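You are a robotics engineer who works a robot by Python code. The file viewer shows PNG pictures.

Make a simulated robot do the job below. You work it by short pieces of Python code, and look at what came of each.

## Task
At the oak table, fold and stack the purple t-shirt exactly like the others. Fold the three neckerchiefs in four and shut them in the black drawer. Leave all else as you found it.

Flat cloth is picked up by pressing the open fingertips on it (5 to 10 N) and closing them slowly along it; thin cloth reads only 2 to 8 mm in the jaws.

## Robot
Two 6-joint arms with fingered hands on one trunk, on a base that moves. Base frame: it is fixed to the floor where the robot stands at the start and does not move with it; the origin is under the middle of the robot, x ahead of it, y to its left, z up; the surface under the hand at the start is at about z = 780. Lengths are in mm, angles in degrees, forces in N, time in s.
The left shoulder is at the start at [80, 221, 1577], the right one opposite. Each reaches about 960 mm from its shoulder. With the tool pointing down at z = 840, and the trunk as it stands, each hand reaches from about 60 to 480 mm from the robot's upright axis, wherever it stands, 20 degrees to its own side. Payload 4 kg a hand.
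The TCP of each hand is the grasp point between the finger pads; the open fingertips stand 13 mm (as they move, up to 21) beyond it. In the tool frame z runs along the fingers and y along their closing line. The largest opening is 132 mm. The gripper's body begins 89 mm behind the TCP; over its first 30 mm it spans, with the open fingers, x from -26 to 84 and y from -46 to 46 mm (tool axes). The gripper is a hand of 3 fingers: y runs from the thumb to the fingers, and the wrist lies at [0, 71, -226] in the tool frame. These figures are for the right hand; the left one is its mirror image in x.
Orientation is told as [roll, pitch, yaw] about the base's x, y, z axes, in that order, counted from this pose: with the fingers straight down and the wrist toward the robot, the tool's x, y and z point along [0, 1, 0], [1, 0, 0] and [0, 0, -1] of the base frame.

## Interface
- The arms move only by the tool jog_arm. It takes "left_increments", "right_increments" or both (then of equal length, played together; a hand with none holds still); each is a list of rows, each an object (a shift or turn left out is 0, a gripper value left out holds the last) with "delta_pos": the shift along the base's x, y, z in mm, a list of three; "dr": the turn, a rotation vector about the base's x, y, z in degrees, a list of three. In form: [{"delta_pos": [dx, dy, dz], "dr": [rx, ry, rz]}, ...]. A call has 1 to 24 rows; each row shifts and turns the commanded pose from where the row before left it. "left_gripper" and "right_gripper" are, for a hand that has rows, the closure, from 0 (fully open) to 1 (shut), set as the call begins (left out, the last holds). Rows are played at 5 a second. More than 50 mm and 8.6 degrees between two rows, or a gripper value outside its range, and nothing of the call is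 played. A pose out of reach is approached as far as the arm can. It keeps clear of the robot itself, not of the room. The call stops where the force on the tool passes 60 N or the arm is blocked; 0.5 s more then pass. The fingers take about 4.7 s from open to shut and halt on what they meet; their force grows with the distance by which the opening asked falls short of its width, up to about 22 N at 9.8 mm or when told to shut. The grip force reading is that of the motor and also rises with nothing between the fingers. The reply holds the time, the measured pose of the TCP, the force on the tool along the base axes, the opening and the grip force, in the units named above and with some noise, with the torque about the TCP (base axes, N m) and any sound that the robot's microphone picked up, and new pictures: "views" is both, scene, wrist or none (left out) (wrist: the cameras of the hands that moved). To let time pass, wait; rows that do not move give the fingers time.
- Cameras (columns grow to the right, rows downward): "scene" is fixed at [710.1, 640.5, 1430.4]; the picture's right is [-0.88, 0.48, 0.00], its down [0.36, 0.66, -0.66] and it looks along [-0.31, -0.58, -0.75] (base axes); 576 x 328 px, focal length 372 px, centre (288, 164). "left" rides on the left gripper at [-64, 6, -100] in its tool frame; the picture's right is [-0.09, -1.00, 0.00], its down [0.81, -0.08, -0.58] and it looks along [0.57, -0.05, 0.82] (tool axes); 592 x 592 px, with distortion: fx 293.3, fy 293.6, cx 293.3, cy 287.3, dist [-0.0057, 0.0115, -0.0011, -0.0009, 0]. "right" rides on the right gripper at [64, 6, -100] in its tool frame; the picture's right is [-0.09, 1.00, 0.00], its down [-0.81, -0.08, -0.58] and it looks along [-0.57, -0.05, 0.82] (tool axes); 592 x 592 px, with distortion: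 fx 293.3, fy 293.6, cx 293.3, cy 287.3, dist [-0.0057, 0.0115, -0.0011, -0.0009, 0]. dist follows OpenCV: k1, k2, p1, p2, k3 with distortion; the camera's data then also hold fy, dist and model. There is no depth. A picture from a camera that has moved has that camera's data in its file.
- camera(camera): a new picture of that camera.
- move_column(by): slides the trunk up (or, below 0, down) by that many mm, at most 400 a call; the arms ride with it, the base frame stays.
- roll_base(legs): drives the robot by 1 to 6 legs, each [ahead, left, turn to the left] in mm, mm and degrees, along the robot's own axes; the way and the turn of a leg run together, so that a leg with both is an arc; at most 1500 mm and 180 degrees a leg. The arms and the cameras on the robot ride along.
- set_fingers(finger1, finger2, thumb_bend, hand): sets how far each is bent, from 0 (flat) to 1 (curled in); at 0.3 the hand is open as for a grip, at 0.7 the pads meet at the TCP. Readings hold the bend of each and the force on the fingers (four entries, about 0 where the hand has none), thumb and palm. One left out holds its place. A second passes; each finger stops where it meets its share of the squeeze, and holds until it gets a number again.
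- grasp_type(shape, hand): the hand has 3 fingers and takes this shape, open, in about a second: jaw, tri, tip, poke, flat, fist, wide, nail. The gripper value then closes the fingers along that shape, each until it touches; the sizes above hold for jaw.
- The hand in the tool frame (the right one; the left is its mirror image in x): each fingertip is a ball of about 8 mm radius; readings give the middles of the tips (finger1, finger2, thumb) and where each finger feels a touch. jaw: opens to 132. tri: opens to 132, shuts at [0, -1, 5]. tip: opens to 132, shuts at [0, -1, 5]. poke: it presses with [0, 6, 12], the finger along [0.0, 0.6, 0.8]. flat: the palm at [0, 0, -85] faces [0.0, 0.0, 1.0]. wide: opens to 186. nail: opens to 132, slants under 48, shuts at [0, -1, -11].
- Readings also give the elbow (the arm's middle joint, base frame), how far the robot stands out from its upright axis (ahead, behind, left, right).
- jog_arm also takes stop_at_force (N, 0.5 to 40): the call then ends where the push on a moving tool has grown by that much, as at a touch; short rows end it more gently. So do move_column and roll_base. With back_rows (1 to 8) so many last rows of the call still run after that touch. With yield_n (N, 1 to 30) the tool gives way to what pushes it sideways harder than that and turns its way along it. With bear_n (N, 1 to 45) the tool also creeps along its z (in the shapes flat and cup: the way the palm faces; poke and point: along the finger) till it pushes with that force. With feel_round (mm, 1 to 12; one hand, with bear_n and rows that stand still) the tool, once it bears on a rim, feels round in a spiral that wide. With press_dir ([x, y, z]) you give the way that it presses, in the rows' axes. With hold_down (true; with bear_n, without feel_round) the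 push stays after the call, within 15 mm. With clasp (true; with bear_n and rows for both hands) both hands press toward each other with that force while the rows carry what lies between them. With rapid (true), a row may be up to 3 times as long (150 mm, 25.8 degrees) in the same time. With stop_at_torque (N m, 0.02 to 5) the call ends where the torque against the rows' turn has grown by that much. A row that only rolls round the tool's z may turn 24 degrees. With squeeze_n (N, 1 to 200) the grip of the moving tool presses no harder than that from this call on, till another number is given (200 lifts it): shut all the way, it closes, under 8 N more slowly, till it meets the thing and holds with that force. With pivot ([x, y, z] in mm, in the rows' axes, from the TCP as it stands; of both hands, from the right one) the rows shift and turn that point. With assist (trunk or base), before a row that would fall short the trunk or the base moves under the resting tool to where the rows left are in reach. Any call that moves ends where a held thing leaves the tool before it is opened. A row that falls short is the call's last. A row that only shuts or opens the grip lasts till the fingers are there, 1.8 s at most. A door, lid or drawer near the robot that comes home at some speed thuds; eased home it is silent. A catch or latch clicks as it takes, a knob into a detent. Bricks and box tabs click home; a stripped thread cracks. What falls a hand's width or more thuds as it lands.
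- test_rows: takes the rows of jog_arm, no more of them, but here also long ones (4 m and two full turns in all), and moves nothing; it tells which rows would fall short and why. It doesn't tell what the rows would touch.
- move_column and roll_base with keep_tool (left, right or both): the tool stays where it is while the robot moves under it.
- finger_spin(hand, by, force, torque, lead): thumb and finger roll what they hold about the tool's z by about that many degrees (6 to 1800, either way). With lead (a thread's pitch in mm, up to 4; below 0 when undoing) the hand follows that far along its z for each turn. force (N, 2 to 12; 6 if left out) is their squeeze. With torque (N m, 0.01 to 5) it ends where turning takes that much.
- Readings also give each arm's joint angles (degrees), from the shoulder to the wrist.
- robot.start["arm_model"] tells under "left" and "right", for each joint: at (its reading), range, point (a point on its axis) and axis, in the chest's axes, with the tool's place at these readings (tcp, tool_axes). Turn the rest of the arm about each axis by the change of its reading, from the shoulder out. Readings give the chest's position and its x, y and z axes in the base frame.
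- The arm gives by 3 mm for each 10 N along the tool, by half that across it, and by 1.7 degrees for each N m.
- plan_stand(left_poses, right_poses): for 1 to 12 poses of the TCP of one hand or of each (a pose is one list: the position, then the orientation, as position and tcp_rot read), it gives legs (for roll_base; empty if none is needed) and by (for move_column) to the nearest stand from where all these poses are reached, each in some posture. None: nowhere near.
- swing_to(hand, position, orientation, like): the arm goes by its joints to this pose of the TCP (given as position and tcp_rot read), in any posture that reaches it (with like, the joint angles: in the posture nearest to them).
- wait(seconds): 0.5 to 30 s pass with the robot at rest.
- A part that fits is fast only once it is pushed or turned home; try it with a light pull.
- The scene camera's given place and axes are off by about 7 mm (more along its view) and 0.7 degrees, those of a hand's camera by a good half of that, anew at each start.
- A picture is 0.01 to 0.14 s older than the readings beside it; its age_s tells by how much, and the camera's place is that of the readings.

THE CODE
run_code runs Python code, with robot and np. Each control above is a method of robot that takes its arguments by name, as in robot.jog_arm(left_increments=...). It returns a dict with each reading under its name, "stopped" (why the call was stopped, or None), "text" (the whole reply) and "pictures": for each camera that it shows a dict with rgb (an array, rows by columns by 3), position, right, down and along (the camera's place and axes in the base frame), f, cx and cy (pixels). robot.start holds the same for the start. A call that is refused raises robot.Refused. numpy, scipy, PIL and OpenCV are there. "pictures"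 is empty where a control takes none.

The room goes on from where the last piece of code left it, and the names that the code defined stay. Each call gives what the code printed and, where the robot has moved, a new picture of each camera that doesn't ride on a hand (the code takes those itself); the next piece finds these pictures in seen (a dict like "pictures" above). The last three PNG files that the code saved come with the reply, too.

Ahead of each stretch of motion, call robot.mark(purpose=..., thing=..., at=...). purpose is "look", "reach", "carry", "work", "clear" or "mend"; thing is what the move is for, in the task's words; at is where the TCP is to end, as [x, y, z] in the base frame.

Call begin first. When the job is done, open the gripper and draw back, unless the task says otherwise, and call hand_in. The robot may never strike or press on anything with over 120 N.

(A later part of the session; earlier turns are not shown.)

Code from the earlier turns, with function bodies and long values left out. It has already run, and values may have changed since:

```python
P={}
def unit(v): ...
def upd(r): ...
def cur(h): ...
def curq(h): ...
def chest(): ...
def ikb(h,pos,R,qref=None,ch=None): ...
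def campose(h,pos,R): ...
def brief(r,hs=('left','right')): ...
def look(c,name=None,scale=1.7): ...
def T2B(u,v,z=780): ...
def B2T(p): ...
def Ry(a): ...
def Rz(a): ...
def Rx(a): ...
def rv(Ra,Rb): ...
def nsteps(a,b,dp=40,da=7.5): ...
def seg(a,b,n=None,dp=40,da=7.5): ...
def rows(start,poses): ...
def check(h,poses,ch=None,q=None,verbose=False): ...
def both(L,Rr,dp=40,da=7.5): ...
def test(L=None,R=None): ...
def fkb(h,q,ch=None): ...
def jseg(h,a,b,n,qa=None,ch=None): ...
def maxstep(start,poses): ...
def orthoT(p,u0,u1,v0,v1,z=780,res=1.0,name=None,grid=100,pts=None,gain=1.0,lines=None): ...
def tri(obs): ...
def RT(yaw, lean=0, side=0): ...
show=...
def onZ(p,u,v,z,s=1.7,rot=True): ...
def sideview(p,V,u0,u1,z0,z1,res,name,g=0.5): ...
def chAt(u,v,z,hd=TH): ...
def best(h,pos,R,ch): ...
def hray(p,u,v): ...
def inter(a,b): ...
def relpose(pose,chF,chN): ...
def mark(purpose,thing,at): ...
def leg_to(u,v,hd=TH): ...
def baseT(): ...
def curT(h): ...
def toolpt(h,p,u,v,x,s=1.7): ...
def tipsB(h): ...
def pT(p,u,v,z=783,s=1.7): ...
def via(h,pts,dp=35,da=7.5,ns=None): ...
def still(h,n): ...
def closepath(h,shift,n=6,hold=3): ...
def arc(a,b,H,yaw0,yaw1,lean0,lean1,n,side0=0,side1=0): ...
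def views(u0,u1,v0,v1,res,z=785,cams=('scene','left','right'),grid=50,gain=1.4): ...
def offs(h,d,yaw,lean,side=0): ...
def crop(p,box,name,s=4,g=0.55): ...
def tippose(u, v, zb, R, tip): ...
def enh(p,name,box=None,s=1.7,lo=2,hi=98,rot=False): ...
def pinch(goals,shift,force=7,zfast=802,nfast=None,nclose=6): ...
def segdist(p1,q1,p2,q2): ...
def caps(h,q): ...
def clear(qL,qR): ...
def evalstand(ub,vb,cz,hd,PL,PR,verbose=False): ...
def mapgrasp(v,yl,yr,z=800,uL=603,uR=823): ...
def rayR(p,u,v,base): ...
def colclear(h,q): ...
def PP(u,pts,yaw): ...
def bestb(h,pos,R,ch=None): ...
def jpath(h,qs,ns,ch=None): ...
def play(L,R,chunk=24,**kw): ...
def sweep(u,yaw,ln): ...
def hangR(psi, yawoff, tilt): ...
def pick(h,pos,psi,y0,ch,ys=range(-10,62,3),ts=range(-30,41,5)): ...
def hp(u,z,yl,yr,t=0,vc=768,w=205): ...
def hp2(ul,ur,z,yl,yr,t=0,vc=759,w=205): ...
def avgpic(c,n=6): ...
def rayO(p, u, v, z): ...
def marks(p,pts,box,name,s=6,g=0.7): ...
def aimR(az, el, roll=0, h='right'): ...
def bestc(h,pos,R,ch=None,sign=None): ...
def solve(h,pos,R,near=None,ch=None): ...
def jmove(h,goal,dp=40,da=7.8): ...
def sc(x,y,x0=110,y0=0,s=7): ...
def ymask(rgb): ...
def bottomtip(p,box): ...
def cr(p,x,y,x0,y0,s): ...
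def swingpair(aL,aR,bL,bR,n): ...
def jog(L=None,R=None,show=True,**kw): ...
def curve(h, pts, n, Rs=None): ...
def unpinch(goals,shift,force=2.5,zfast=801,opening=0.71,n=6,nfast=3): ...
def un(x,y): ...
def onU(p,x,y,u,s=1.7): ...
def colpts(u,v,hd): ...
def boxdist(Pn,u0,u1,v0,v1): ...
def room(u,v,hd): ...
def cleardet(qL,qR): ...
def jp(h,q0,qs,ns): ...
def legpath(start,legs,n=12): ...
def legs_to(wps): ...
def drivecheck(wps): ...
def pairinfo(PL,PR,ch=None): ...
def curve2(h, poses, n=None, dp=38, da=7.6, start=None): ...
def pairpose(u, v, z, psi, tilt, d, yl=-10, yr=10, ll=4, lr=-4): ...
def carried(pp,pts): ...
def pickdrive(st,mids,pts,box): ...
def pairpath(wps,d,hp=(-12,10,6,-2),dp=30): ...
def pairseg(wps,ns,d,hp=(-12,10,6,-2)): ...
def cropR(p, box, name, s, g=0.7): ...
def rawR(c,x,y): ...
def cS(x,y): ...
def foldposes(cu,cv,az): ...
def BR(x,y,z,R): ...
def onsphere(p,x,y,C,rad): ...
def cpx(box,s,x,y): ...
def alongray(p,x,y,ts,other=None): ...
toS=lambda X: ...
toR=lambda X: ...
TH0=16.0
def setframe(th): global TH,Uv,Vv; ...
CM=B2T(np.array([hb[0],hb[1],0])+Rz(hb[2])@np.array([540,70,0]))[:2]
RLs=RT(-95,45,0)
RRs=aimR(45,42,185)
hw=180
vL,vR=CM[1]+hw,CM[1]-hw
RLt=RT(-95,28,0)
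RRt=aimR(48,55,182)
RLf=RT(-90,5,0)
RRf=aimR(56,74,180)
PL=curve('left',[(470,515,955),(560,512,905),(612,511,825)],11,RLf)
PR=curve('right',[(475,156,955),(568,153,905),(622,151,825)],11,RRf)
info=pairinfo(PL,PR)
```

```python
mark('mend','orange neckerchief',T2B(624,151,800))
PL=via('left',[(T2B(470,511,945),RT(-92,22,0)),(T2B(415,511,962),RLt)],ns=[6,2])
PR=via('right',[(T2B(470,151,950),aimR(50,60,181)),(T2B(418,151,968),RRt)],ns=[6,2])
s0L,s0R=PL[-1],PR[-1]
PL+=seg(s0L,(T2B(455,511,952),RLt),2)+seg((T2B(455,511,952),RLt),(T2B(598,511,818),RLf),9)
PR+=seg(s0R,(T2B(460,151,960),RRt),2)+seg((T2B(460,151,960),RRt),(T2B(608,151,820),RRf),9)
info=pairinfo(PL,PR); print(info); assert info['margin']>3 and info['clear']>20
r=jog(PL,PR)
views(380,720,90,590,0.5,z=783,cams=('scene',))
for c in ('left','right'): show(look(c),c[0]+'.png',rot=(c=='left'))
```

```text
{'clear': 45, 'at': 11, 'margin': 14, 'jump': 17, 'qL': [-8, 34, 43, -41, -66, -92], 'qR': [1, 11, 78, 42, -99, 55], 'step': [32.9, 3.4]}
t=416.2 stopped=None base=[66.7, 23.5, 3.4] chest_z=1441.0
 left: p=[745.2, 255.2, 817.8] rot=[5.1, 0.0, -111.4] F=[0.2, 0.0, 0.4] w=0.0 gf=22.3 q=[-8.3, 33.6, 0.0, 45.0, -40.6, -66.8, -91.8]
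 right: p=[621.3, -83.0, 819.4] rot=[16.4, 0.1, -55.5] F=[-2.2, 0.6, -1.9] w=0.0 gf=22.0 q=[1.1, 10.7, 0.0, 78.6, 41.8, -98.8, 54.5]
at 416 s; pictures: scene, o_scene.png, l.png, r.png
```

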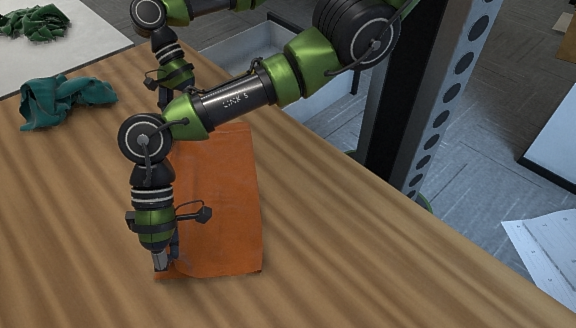

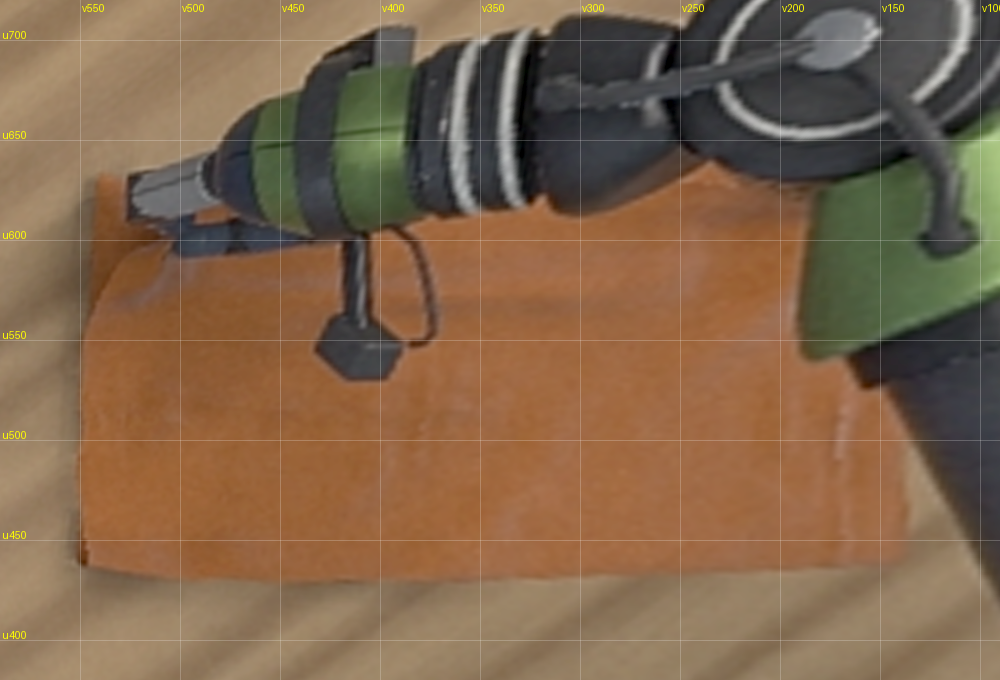

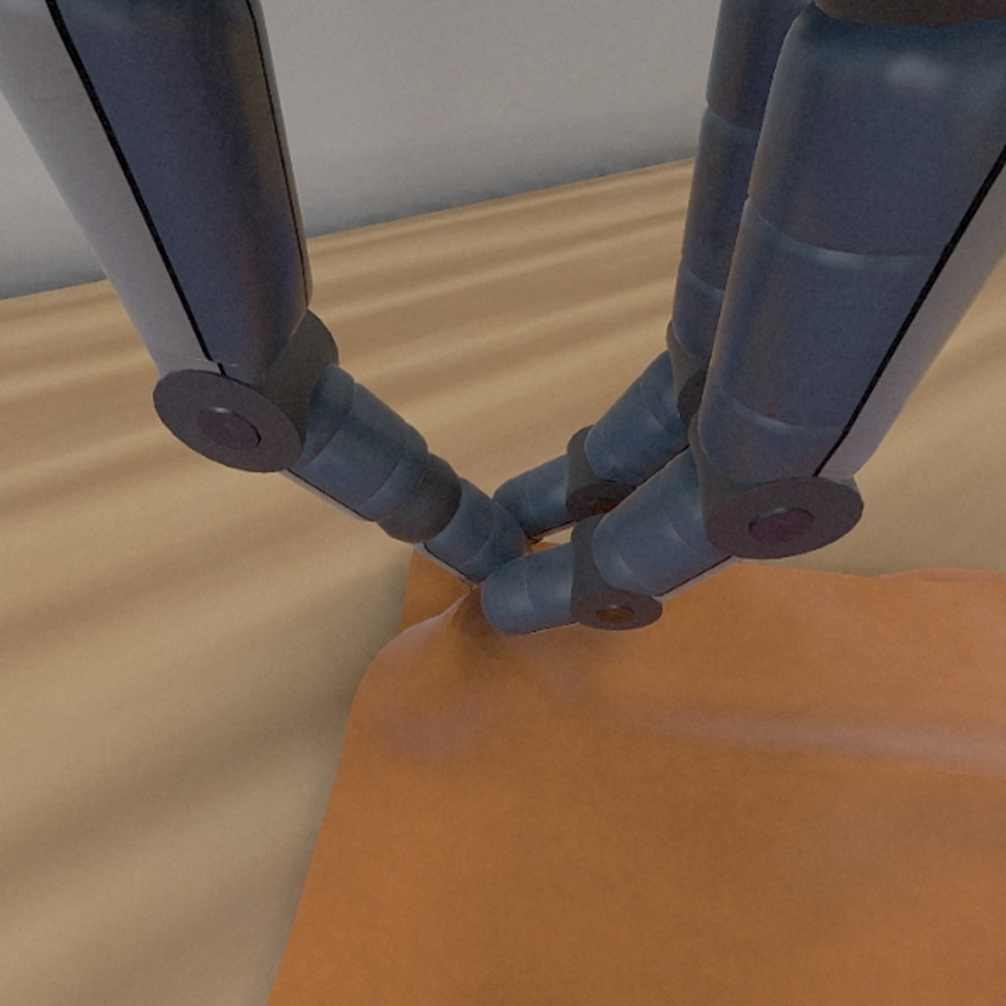

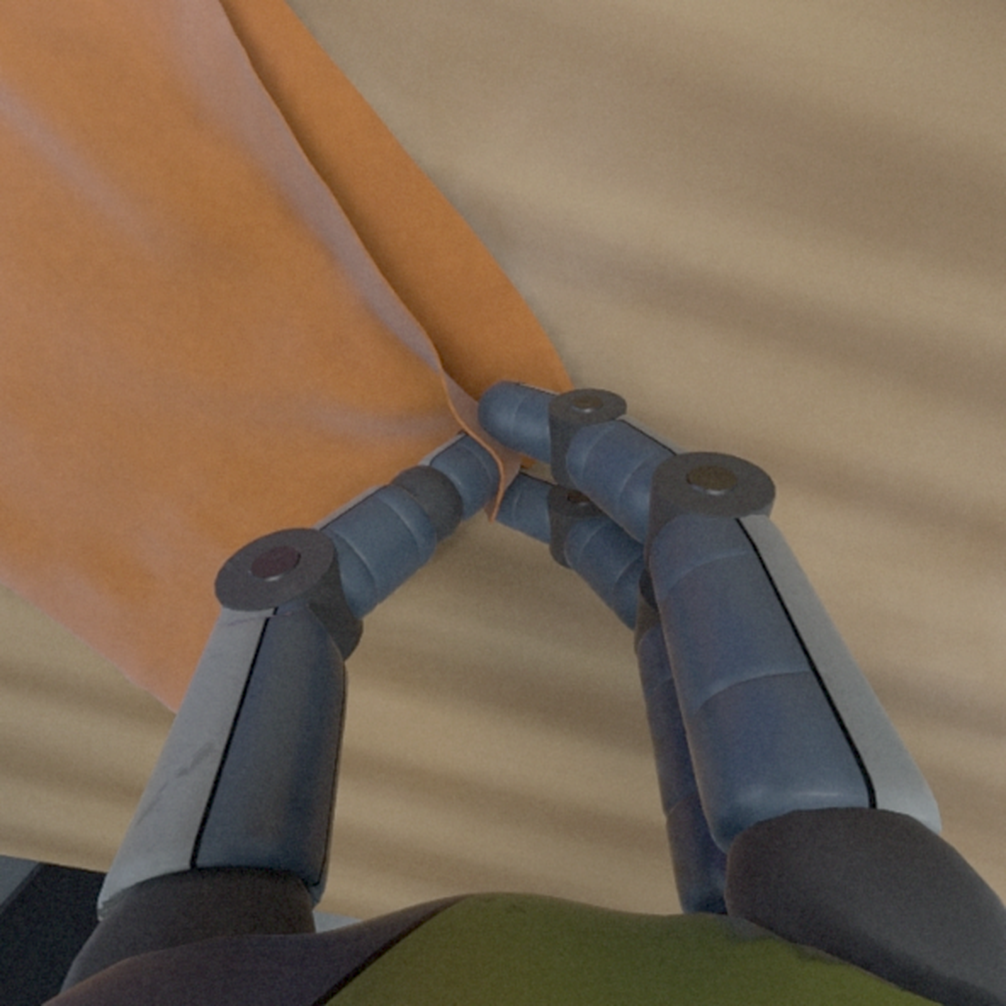

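```python
r=jog(via('left',[(T2B(615,512,800),RLf)],ns=[3]),via('right',[(T2B(618,153,803),RRf)],ns=[3]),show=False)
mark('clear','orange neckerchief',T2B(640,140,830))
TLc,RLc=cur('left'); TRc,RRc=cur('right'); yR=unit(np.r_[RRc[:2,1],0]); yL=unit(np.r_[RLc[:2,1],0]); up=np.array([0,0,1.])
PL=seg((TLc,RLc),(TLc-yL*14,RLc),4)+seg((TLc-yL*14,RLc),(TLc-yL*24+up*2,RLc),2)+seg((TLc-yL*24+up*2,RLc),(TLc-yL*26+up*35,RLc),2)
PR=seg((TRc,RRc),(TRc+yR*14,RRc),4)+seg((TRc+yR*14,RRc),(TRc+yR*32+up*1,RRc),2)+seg((TRc+yR*32+up*1,RRc),(TRc+yR*36+up*35,RRc),2)
r=jog(PL,PR,left_gripper=0.71,right_gripper=0.71)
for c in ('left','right'): show(look(c),c[0]+'.png',rot=(c=='left'))
```

```text
t=420.5 stopped=None base=[66.7, 23.5, 3.4] chest_z=1441.0
 left: p=[768.5, 273.7, 835.1] rot=[5.0, -0.1, -111.4] F=[0.1, 0.0, -0.5] w=37.4 gf=0.2 q=[-6.3, 38.2, 0.0, 39.9, -40.4, -65.2, -93.1]
 right: p=[650.2, -115.5, 837.6] rot=[15.9, -0.1, -55.5] F=[-0.4, 0.0, -1.2] w=38.2 gf=0.2 q=[4.9, 15.3, 0.0, 75.5, 41.1, -102.7, 52.9]
at 421 s; pictures: scene, l.png, r.png
```

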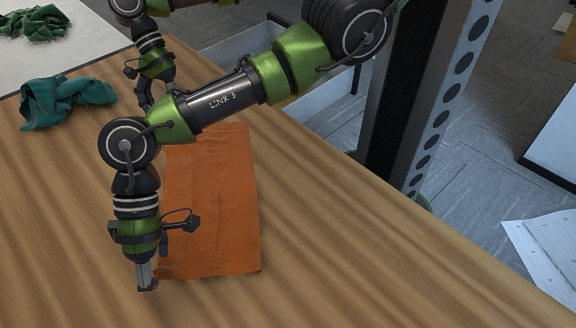

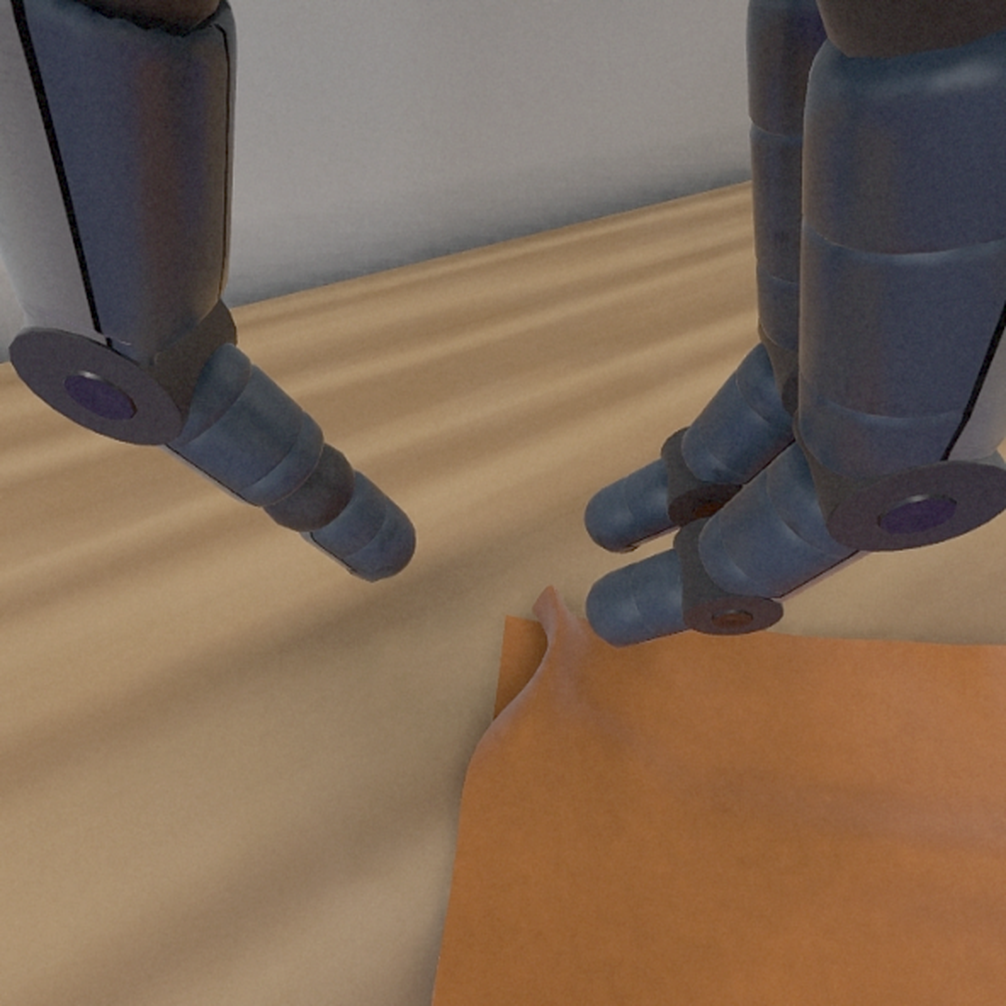

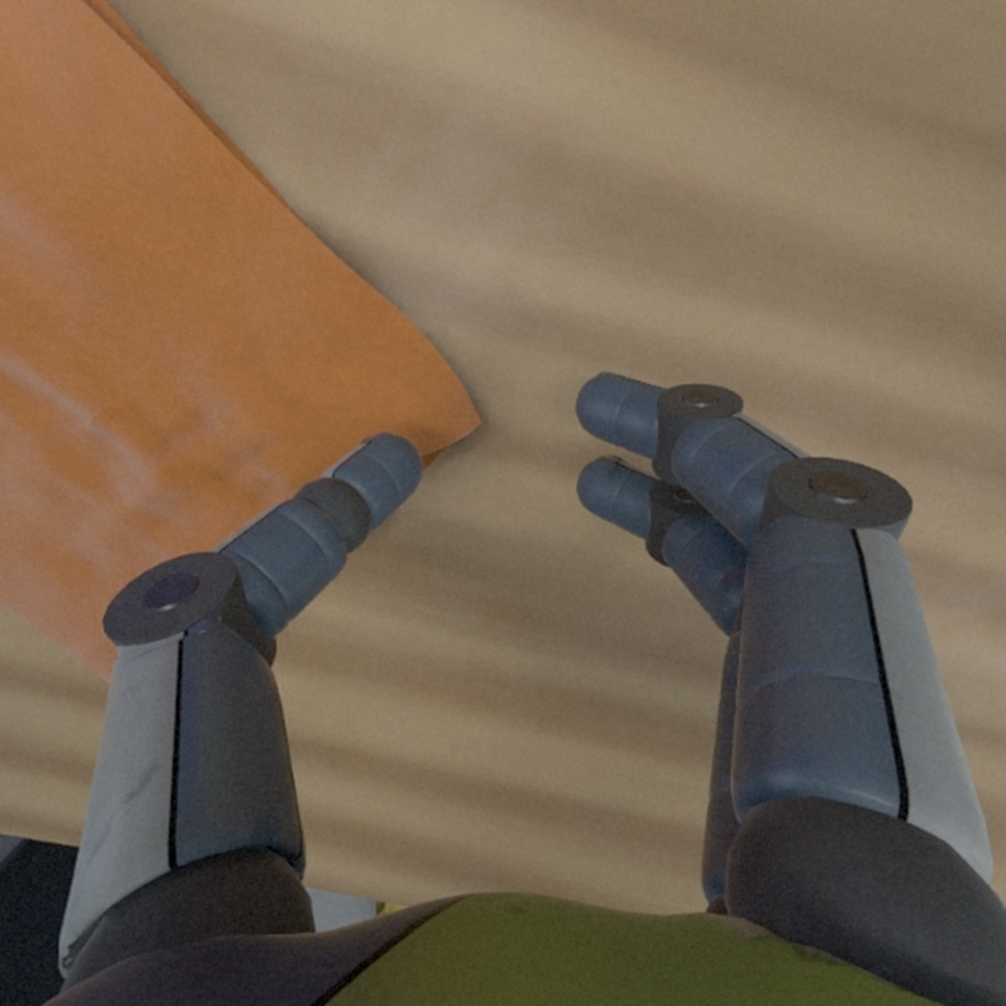

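```python
RLp=RT(-100,3.5,0); RRp=RT(-78,-3.5,0)
print(solve('left',T2B(455,341,795),RLp),solve('right',T2B(617,341,795),RRp),solve('right',T2B(617,341,795),RT(-82,0,0)))
PL=curve2('left',[((560,470,875),RT(-95,6,0)),((452,342,890),RLp)],n=10)
PR=curve2('right',[((640,190,875),RT(-50,8,5)),((617,342,890),RT(-80,-1,0))],n=10)
info=pairinfo(PL,PR); print(info); assert info['margin']>3 and info['clear']>10
mark('reach','orange neckerchief',T2B(617,341,796))
r=jog(PL,PR)
views(380,720,90,590,0.5,z=785,cams=('left','right'))
```

```text
(array([-25.74019752,   2.60449862,  85.59422779, -40.14688224,
       -80.09795863, -93.49472169]), np.float64(34.90204137173106)) (array([-17.9774517 ,  43.37161104,  22.41890728,  45.67420929,
       -54.58928266,  98.24134657]), np.float64(20.418907284905515)) (array([-19.19045782,  36.49966065,  35.60185427,  40.25730147,
       -53.47370338, 106.68315187]), np.float64(33.60185426596115))
{'clear': 17, 'at': 9, 'margin': 14, 'jump': 12, 'qL': [-26, 2, 102, -39, -92, -104], 'qR': [-19, 32, 60, 35, -71, 119], 'step': [28.5, 4.9]}
t=423.9 stopped=None base=[66.7, 23.5, 3.4] chest_z=1441.0
 left: p=[546.1, 152.2, 890.3] rot=[3.3, 0.8, -121.7] F=[0.3, 0.0, 0.5] w=37.4 gf=0.1 q=[-26.0, 1.8, 0.0, 102.6, -39.9, -92.6, -103.8]
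 right: p=[699.8, 91.6, 890.5] rot=[-1.1, 0.2, -101.6] F=[-0.3, -0.5, -1.2] w=38.2 gf=0.1 q=[-18.8, 31.3, 0.0, 61.1, 35.1, -71.7, 119.0]
at 424 s; pictures: scene, o_left.png, o_right.png
```

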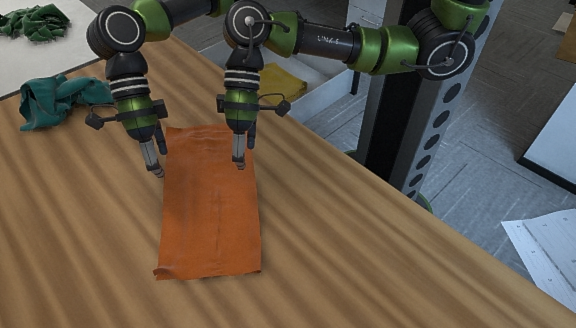

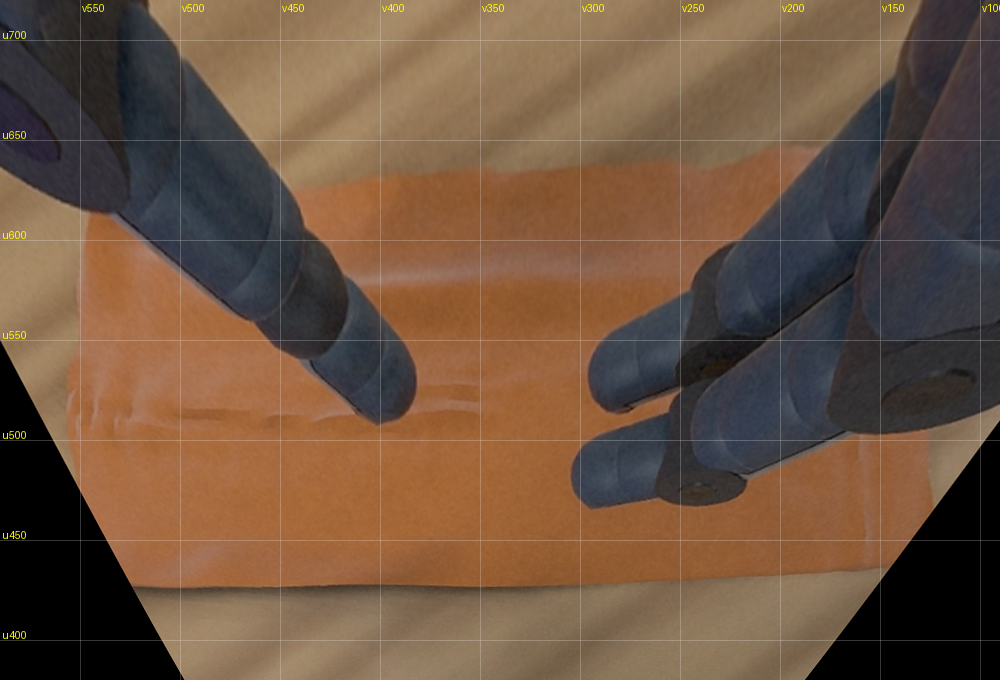

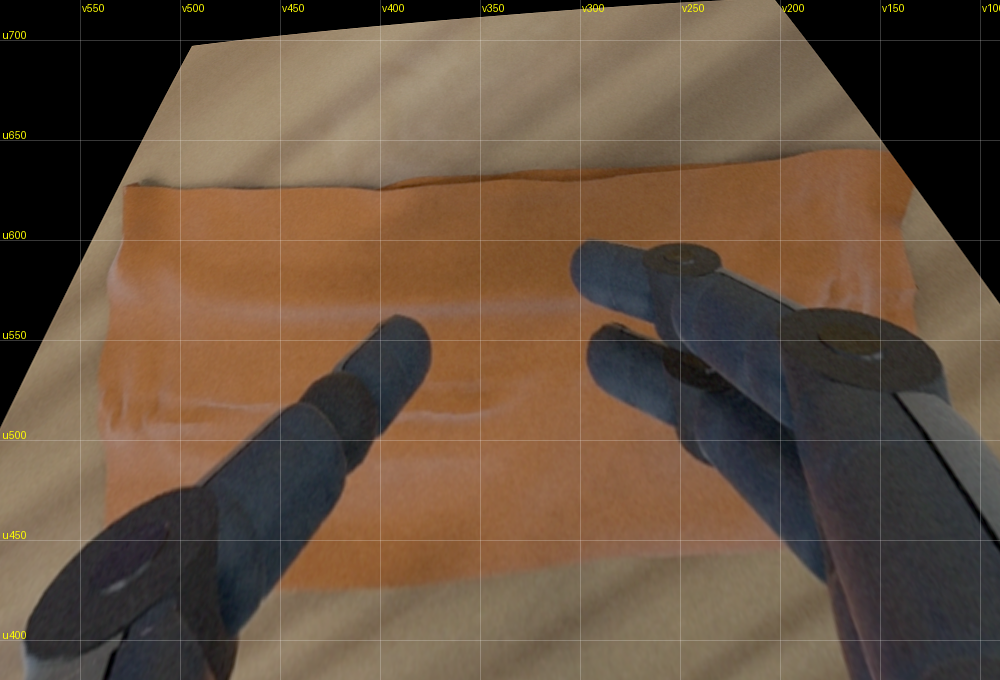

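```python
G={'left':(447,341,RT(-100,3,0)),'right':(612,338,RT(-80,-2,0))}
print(pairinfo(seg(cur('left'),(T2B(447,341,796),G['left'][2]),5),seg(cur('right'),(T2B(612,338,796),G['right'][2]),5)))
r=pinch(G,{'left':0,'right':0},force=9,zfast=802,nfast=5)
a,b=curT('left'),curT('right'); print(a,b)
assert r['left_gripper_force']>19 and r['right_gripper_force']>19
PLs=seg(cur('left'),(T2B(a[0]+17,a[1],1022),RT(-106,12,0)),10); PRs=seg(cur('right'),(T2B(b[0]+14,b[1],1022),RT(-83,3,0)),10)
print(pairinfo(PLs,PRs))
mark('work','orange neckerchief',PRs[-1][0])
r=jog(PLs[:3],PRs[:3])
for c in ('left','right'): show(look(c),c[0]+'.png',rot=(c=='left'))
```

```text
{'clear': 18, 'at': 0, 'margin': 25, 'jump': 7, 'qL': [-26, 2, 87, -40, -81, -94], 'qR': [-19, 37, 34, 42, -56, 105], 'step': [19.0, 0.2]}
left pressed [447.  340.  794.3] [-1.7, -0.5, 12.6]
right pressed [612.9 338.7 795.4] [-1.1, -0.6, 8.4]
t=431.5 stopped=None base=[66.7, 23.5, 3.4] chest_z=1441.1
 left: p=[541.5, 151.3, 795.0] rot=[3.2, 0.5, -121.8] F=[-0.3, -0.9, 9.4] w=0.0 gf=21.9 q=[-26.0, 1.5, 0.0, 86.9, -40.1, -80.4, -93.8]
 right: p=[694.3, 89.1, 795.6] rot=[-1.8, 0.3, -101.7] F=[-0.9, -1.8, 9.4] w=0.0 gf=21.5 q=[-18.6, 36.9, 0.0, 34.8, 41.7, -56.0, 104.9]
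[447.8 340.  795. ] [612.7 338.4 795.6]
{'clear': 24, 'at': 3, 'margin': 16, 'jump': 7, 'qL': [-26, 5, 121, -39, -99, -117], 'qR': [-19, 33, 80, 29, -85, 131], 'step': [22.8, 1.0]}
t=432.7 stopped=None base=[66.7, 23.5, 3.4] chest_z=1441.0
 left: p=[545.8, 151.1, 858.8] rot=[5.5, 1.0, -123.6] F=[1.0, -1.3, -0.5] w=0.0 gf=21.8 q=[-25.9, -0.3, 0.0, 99.5, -39.3, -85.7, -100.7]
 right: p=[697.1, 86.9, 859.2] rot=[-0.4, -0.1, -102.6] F=[-1.6, -0.6, -0.6] w=0.0 gf=22.1 q=[-18.8, 30.6, 0.0, 57.2, 35.2, -67.0, 116.7]
at 433 s; pictures: scene, l.png, r.png
```

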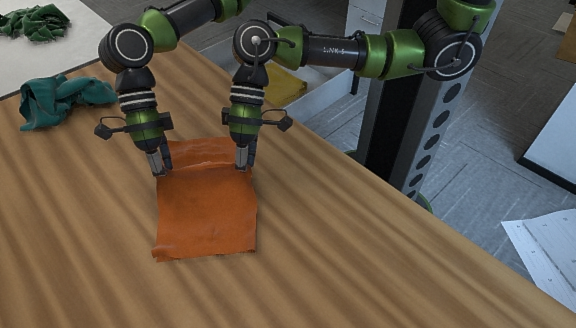

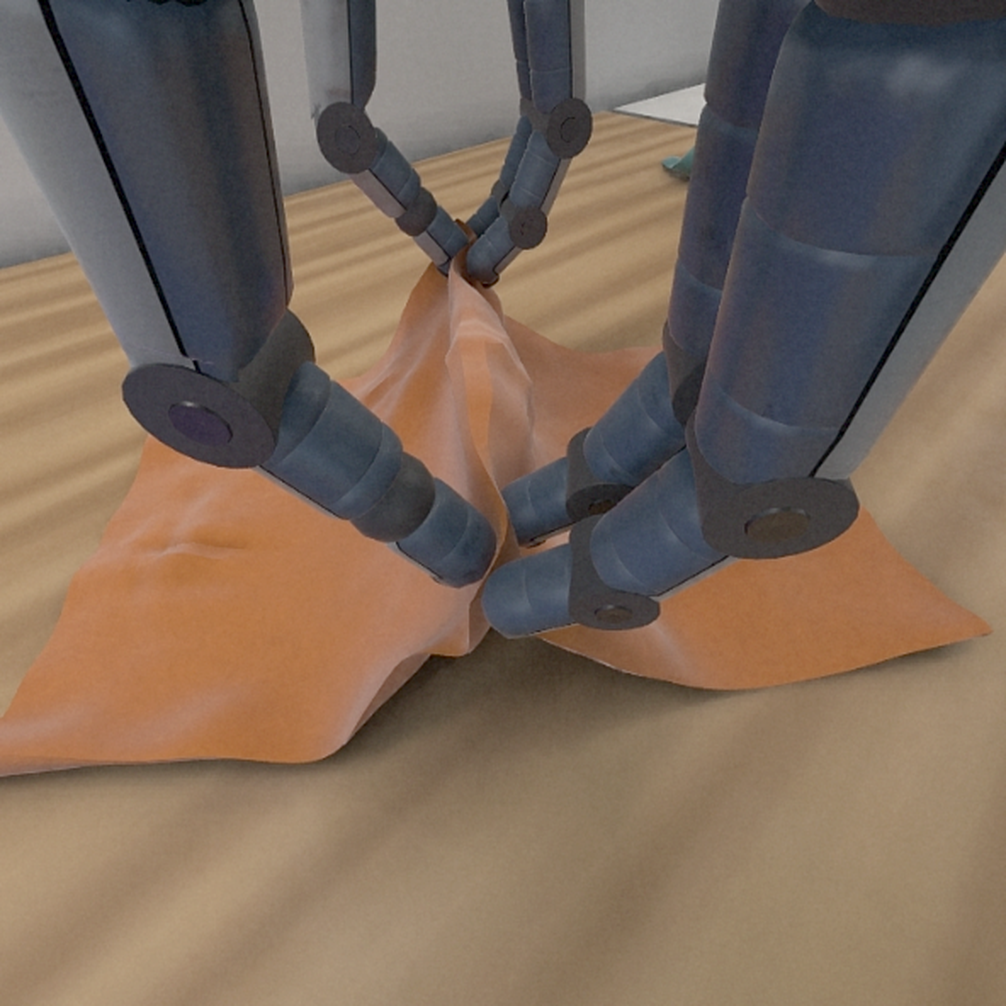

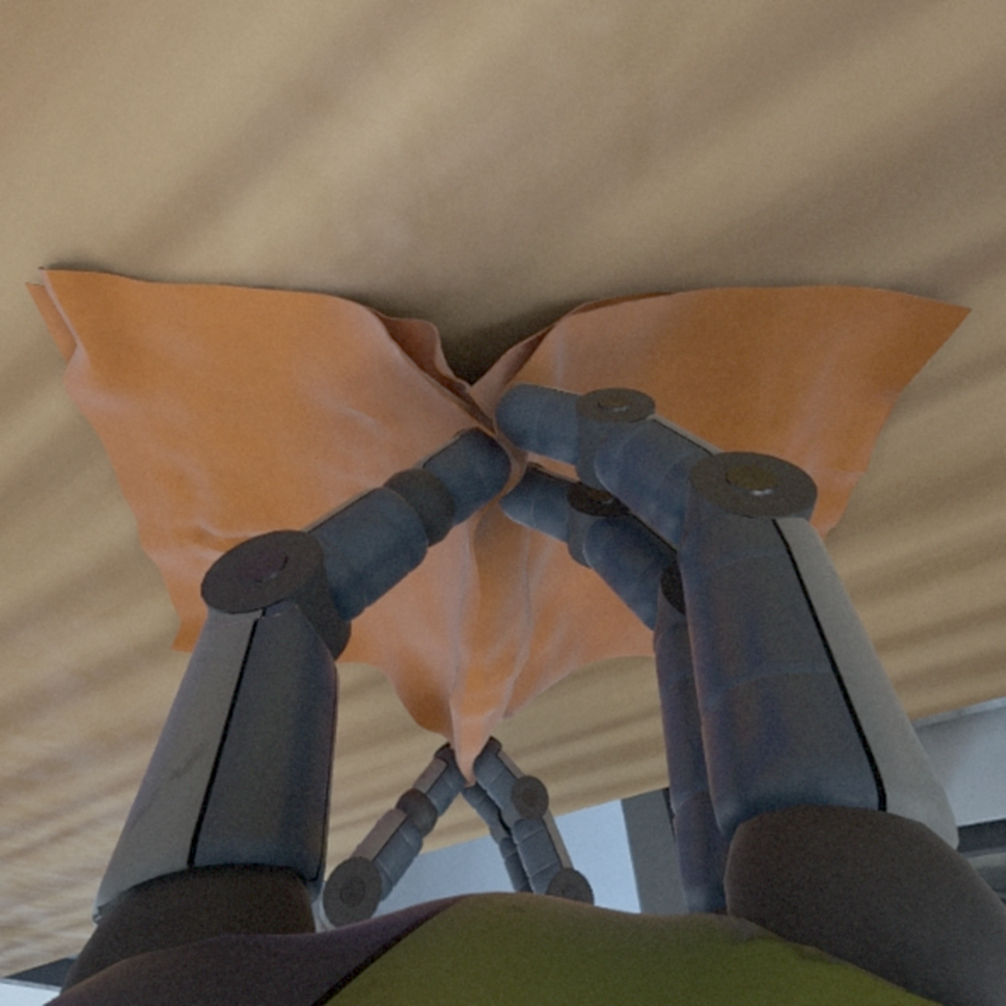

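```python
r=jog(PLs[3:],PRs[3:])
setframe(TH0)
dP=np.linalg.norm(cur('left')[0]-cur('right')[0]); print(dP,curT('left'),curT('right'),baseT())
way2=[(270,1000,0),(285,855,0),(240,820,5),(72,664,16),(44,668,12)]
res=[]
for hd in (-40,-48,-56):
  for ub in (-220,-180,-140):
    for vb in (-90,-50,-10):
        pp=[pairpose(u,-388,z,-90,t,dP,-12,10,6,-2) for u,z,t in way2]
        e=evalstand(ub,vb,chest()[0][2],hd,[p[0] for p in pp],[p[1] for p in pp])
        if e[0]>5: res.append((e,(ub,vb,hd),min(drivecheck([(ub,vb,hd)])[1])))
res.sort(key=lambda t:-min(t[0][0],t[0][1]))
for r_ in res[:10]: print(r_)
for c in ('left','right','scene'): show(look(c),c[0]+'.png',rot=(c=='left'))
```

```text
t=434.8 stopped=None base=[66.7, 23.5, 3.4] chest_z=1441.0
 left: p=[557.4, 145.1, 1022.0] rot=[11.2, 3.5, -127.0] F=[0.4, 0.0, -1.1] w=0.0 gf=22.0 q=[-26.4, 4.2, 0.0, 121.7, -40.0, -99.5, -116.4]
 right: p=[707.1, 84.3, 1022.1] rot=[2.8, -0.3, -104.8] F=[-1.5, -0.5, -1.3] w=0.0 gf=22.5 q=[-19.2, 32.3, 0.0, 81.9, 29.1, -86.1, 131.5]
161.57580264383654 [ 575.8  -14.2 1022. ] [ 702.9 -113.9 1022.1] (array([71.,  4.]), 3.4)
((27, 47, 54), (-220, -10, -40), 55)
((27, 53, 53), (-220, -10, -48), 55)
((25, 38, 53), (-180, -10, -40), 56)
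((24, 58, 55), (-220, -50, -48), 48)
((24, 49, 53), (-180, -50, -48), 48)
((24, 43, 52), (-180, -10, -48), 56)
((24, 48, 52), (-180, -10, -56), 56)
((23, 54, 54), (-220, -50, -40), 47)
((23, 45, 54), (-180, -50, -40), 47)
((23, 27, 53), (-140, -10, -40), 58)
at 436 s; pictures: scene, l.png, r.png, s.png
```

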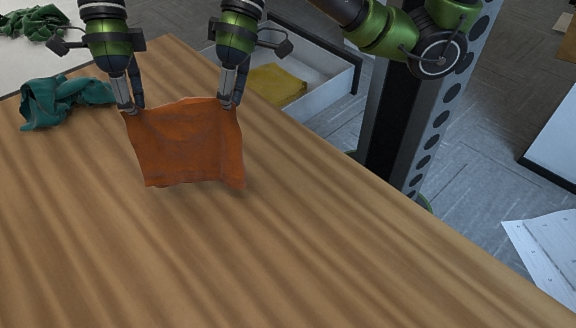

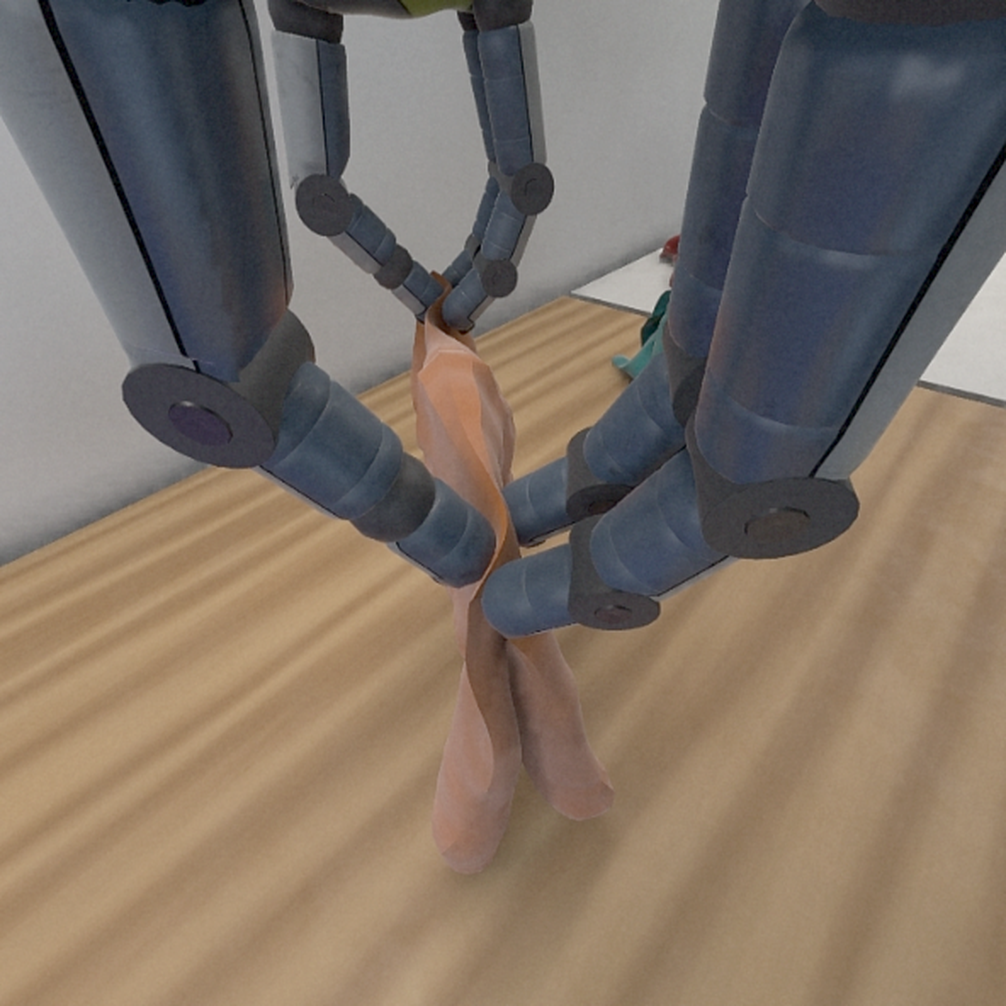

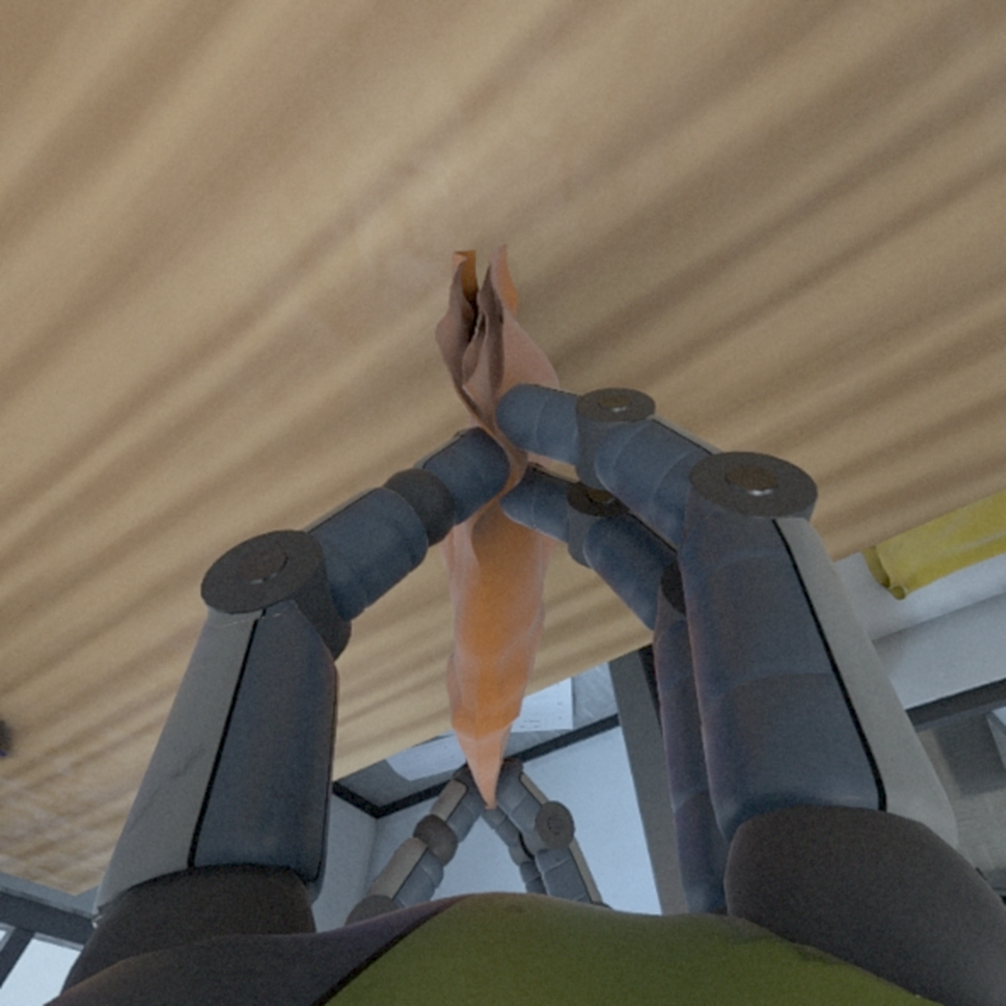

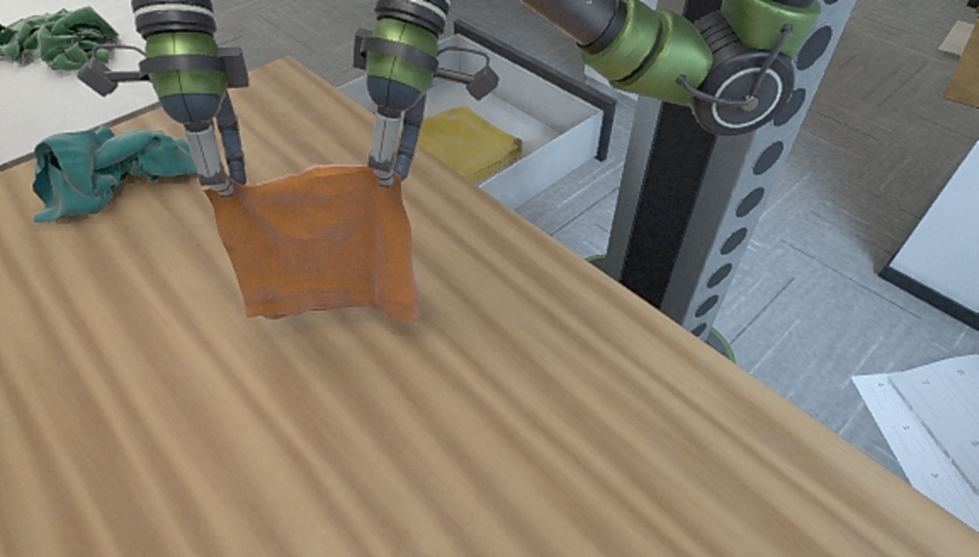

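```python
st=(-210,-15,-48); legs,rm=drivecheck([st]); print(legs,min(rm)); assert min(rm)>40
mark('carry','orange neckerchief',T2B(72,-470,664))
r=upd(robot.roll_base(legs=legs)); print(r['stopped'],baseT(),curT('left'),curT('right')); assert not r['stopped']
dP=163
L1,R1=pairseg([(262,-388,930,-90,0),(283,-388,862,-90,0)],[6,4],dP)
info=pairinfo(L1,R1); print(info); assert info['margin']>3 and info['clear']>10
r=jog(L1,R1); assert not r['stopped']
for c in ('left','right'): show(look(c),c[0]+'.png',rot=(c=='left'))
```

```text
[[-236.8, -160.7, -35.4]] 54
None (array([-211.,  -16.]), -32.6) [ 189.  -324.4 1021.8] [ 233.6 -479.9 1021.5]
{'clear': 42, 'at': 0, 'margin': 20, 'jump': 7, 'qL': [-10, 3, 96, -28, -67, -128], 'qR': [-22, 40, 41, 31, -52, 131], 'step': [19.8, 2.4]}
t=442.1 stopped=None base=[-198.1, -73.1, -32.6] chest_z=1441.0
 left: p=[355.3, -216.5, 862.6] rot=[5.9, 1.3, -176.0] F=[0.3, -0.7, 0.4] w=0.0 gf=21.9 q=[-10.3, 2.0, 0.0, 97.4, -27.7, -67.7, -127.6]
 right: p=[400.2, -373.1, 862.4] rot=[-1.9, 0.5, -153.8] F=[-0.1, -0.3, -0.2] w=0.0 gf=22.2 q=[-22.0, 38.7, 0.0, 43.6, 30.8, -52.9, 131.4]
at 443 s; pictures: scene, l.png, r.png
```

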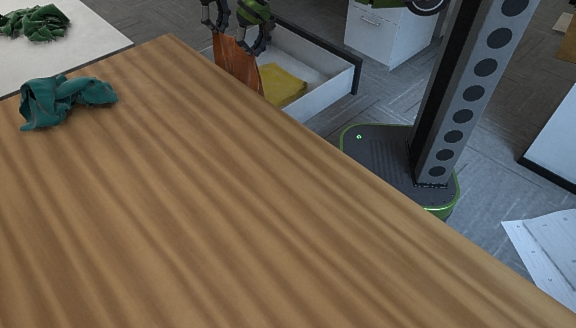

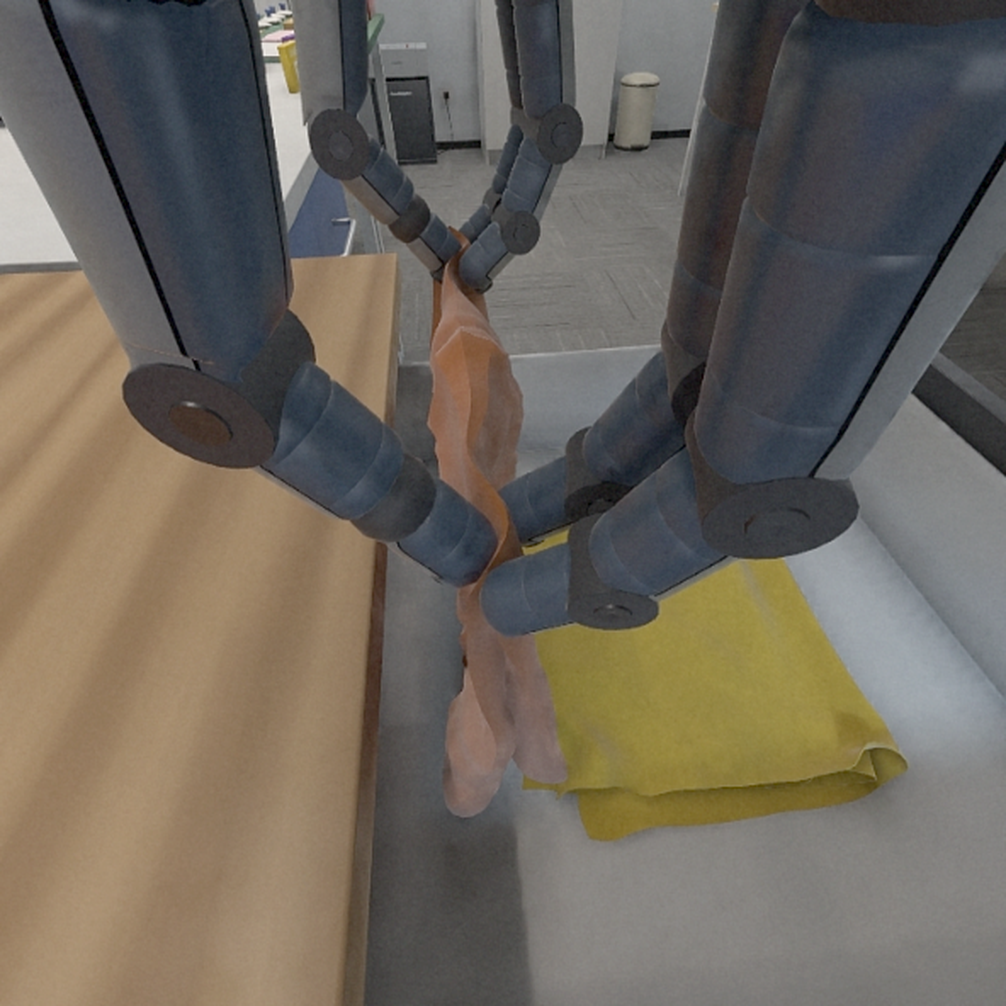

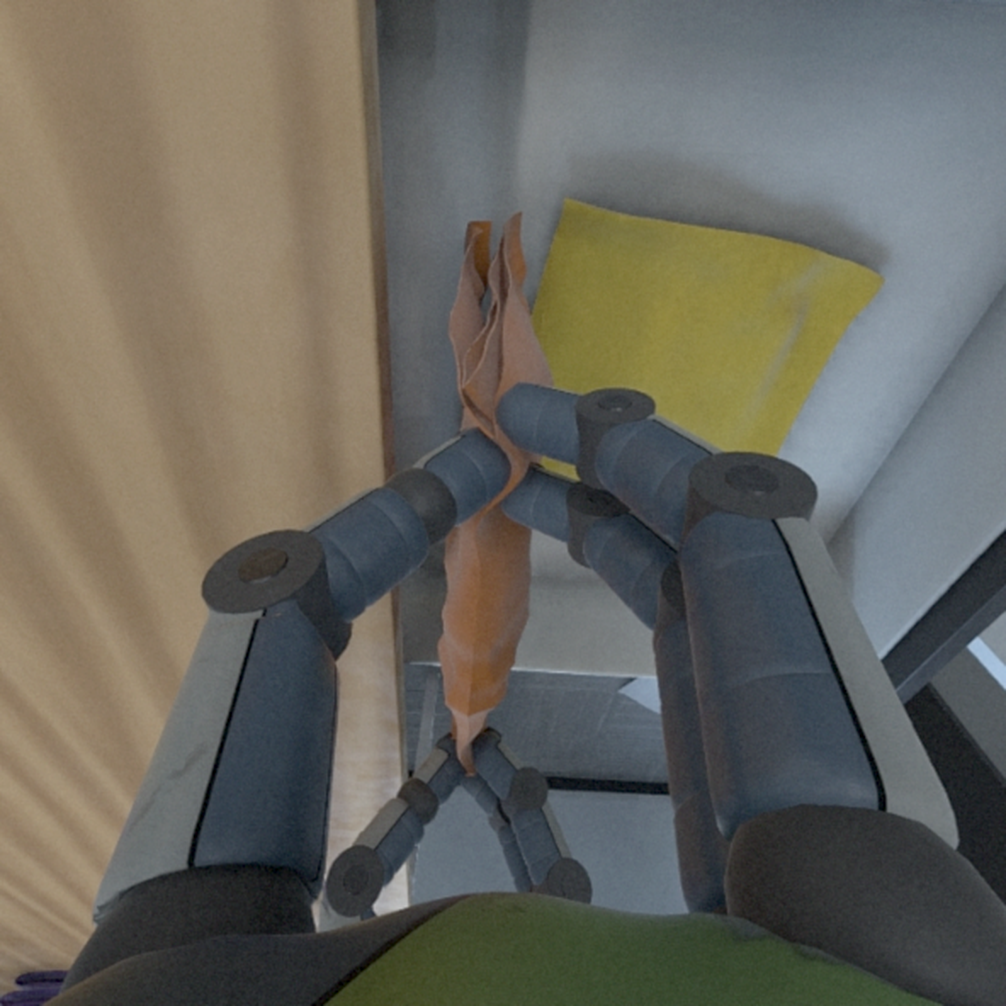

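```python
L2,R2=pairseg([(282,-388,842,-90,0),(242,-388,810,-90,3),(88,-388,674,-90,14)],[1,3,10],dP)
info=pairinfo(L2,R2); print(info); assert info['margin']>3 and info['clear']>10
r=jog(L2,R2)
views(-50,380,-610,-170,0.45,z=636,cams=('left','right'))
show(P['left'],'l.png')
```

```text
{'clear': 60, 'at': 12, 'margin': 31, 'jump': 11, 'qL': [-48, 3, 58, -61, -68, -67], 'qR': [-6, 14, 45, 69, -44, 80], 'step': [20.6, 1.1]}
t=446.4 stopped=None base=[-198.1, -73.1, -32.6] chest_z=1441.0
 left: p=[169.0, -270.2, 674.0] rot=[3.0, 14.7, -176.2] F=[0.6, -0.8, -0.1] w=0.0 gf=21.7 q=[-48.1, 3.1, 0.0, 58.9, -60.8, -68.1, -66.8]
 right: p=[213.7, -427.1, 674.5] rot=[0.6, 13.8, -153.9] F=[-0.7, 0.6, -0.9] w=0.0 gf=22.1 q=[-6.0, 12.8, 0.0, 46.7, 68.1, -43.4, 81.0]
at 446 s; pictures: scene, o_left.png, o_right.png, l.png
```

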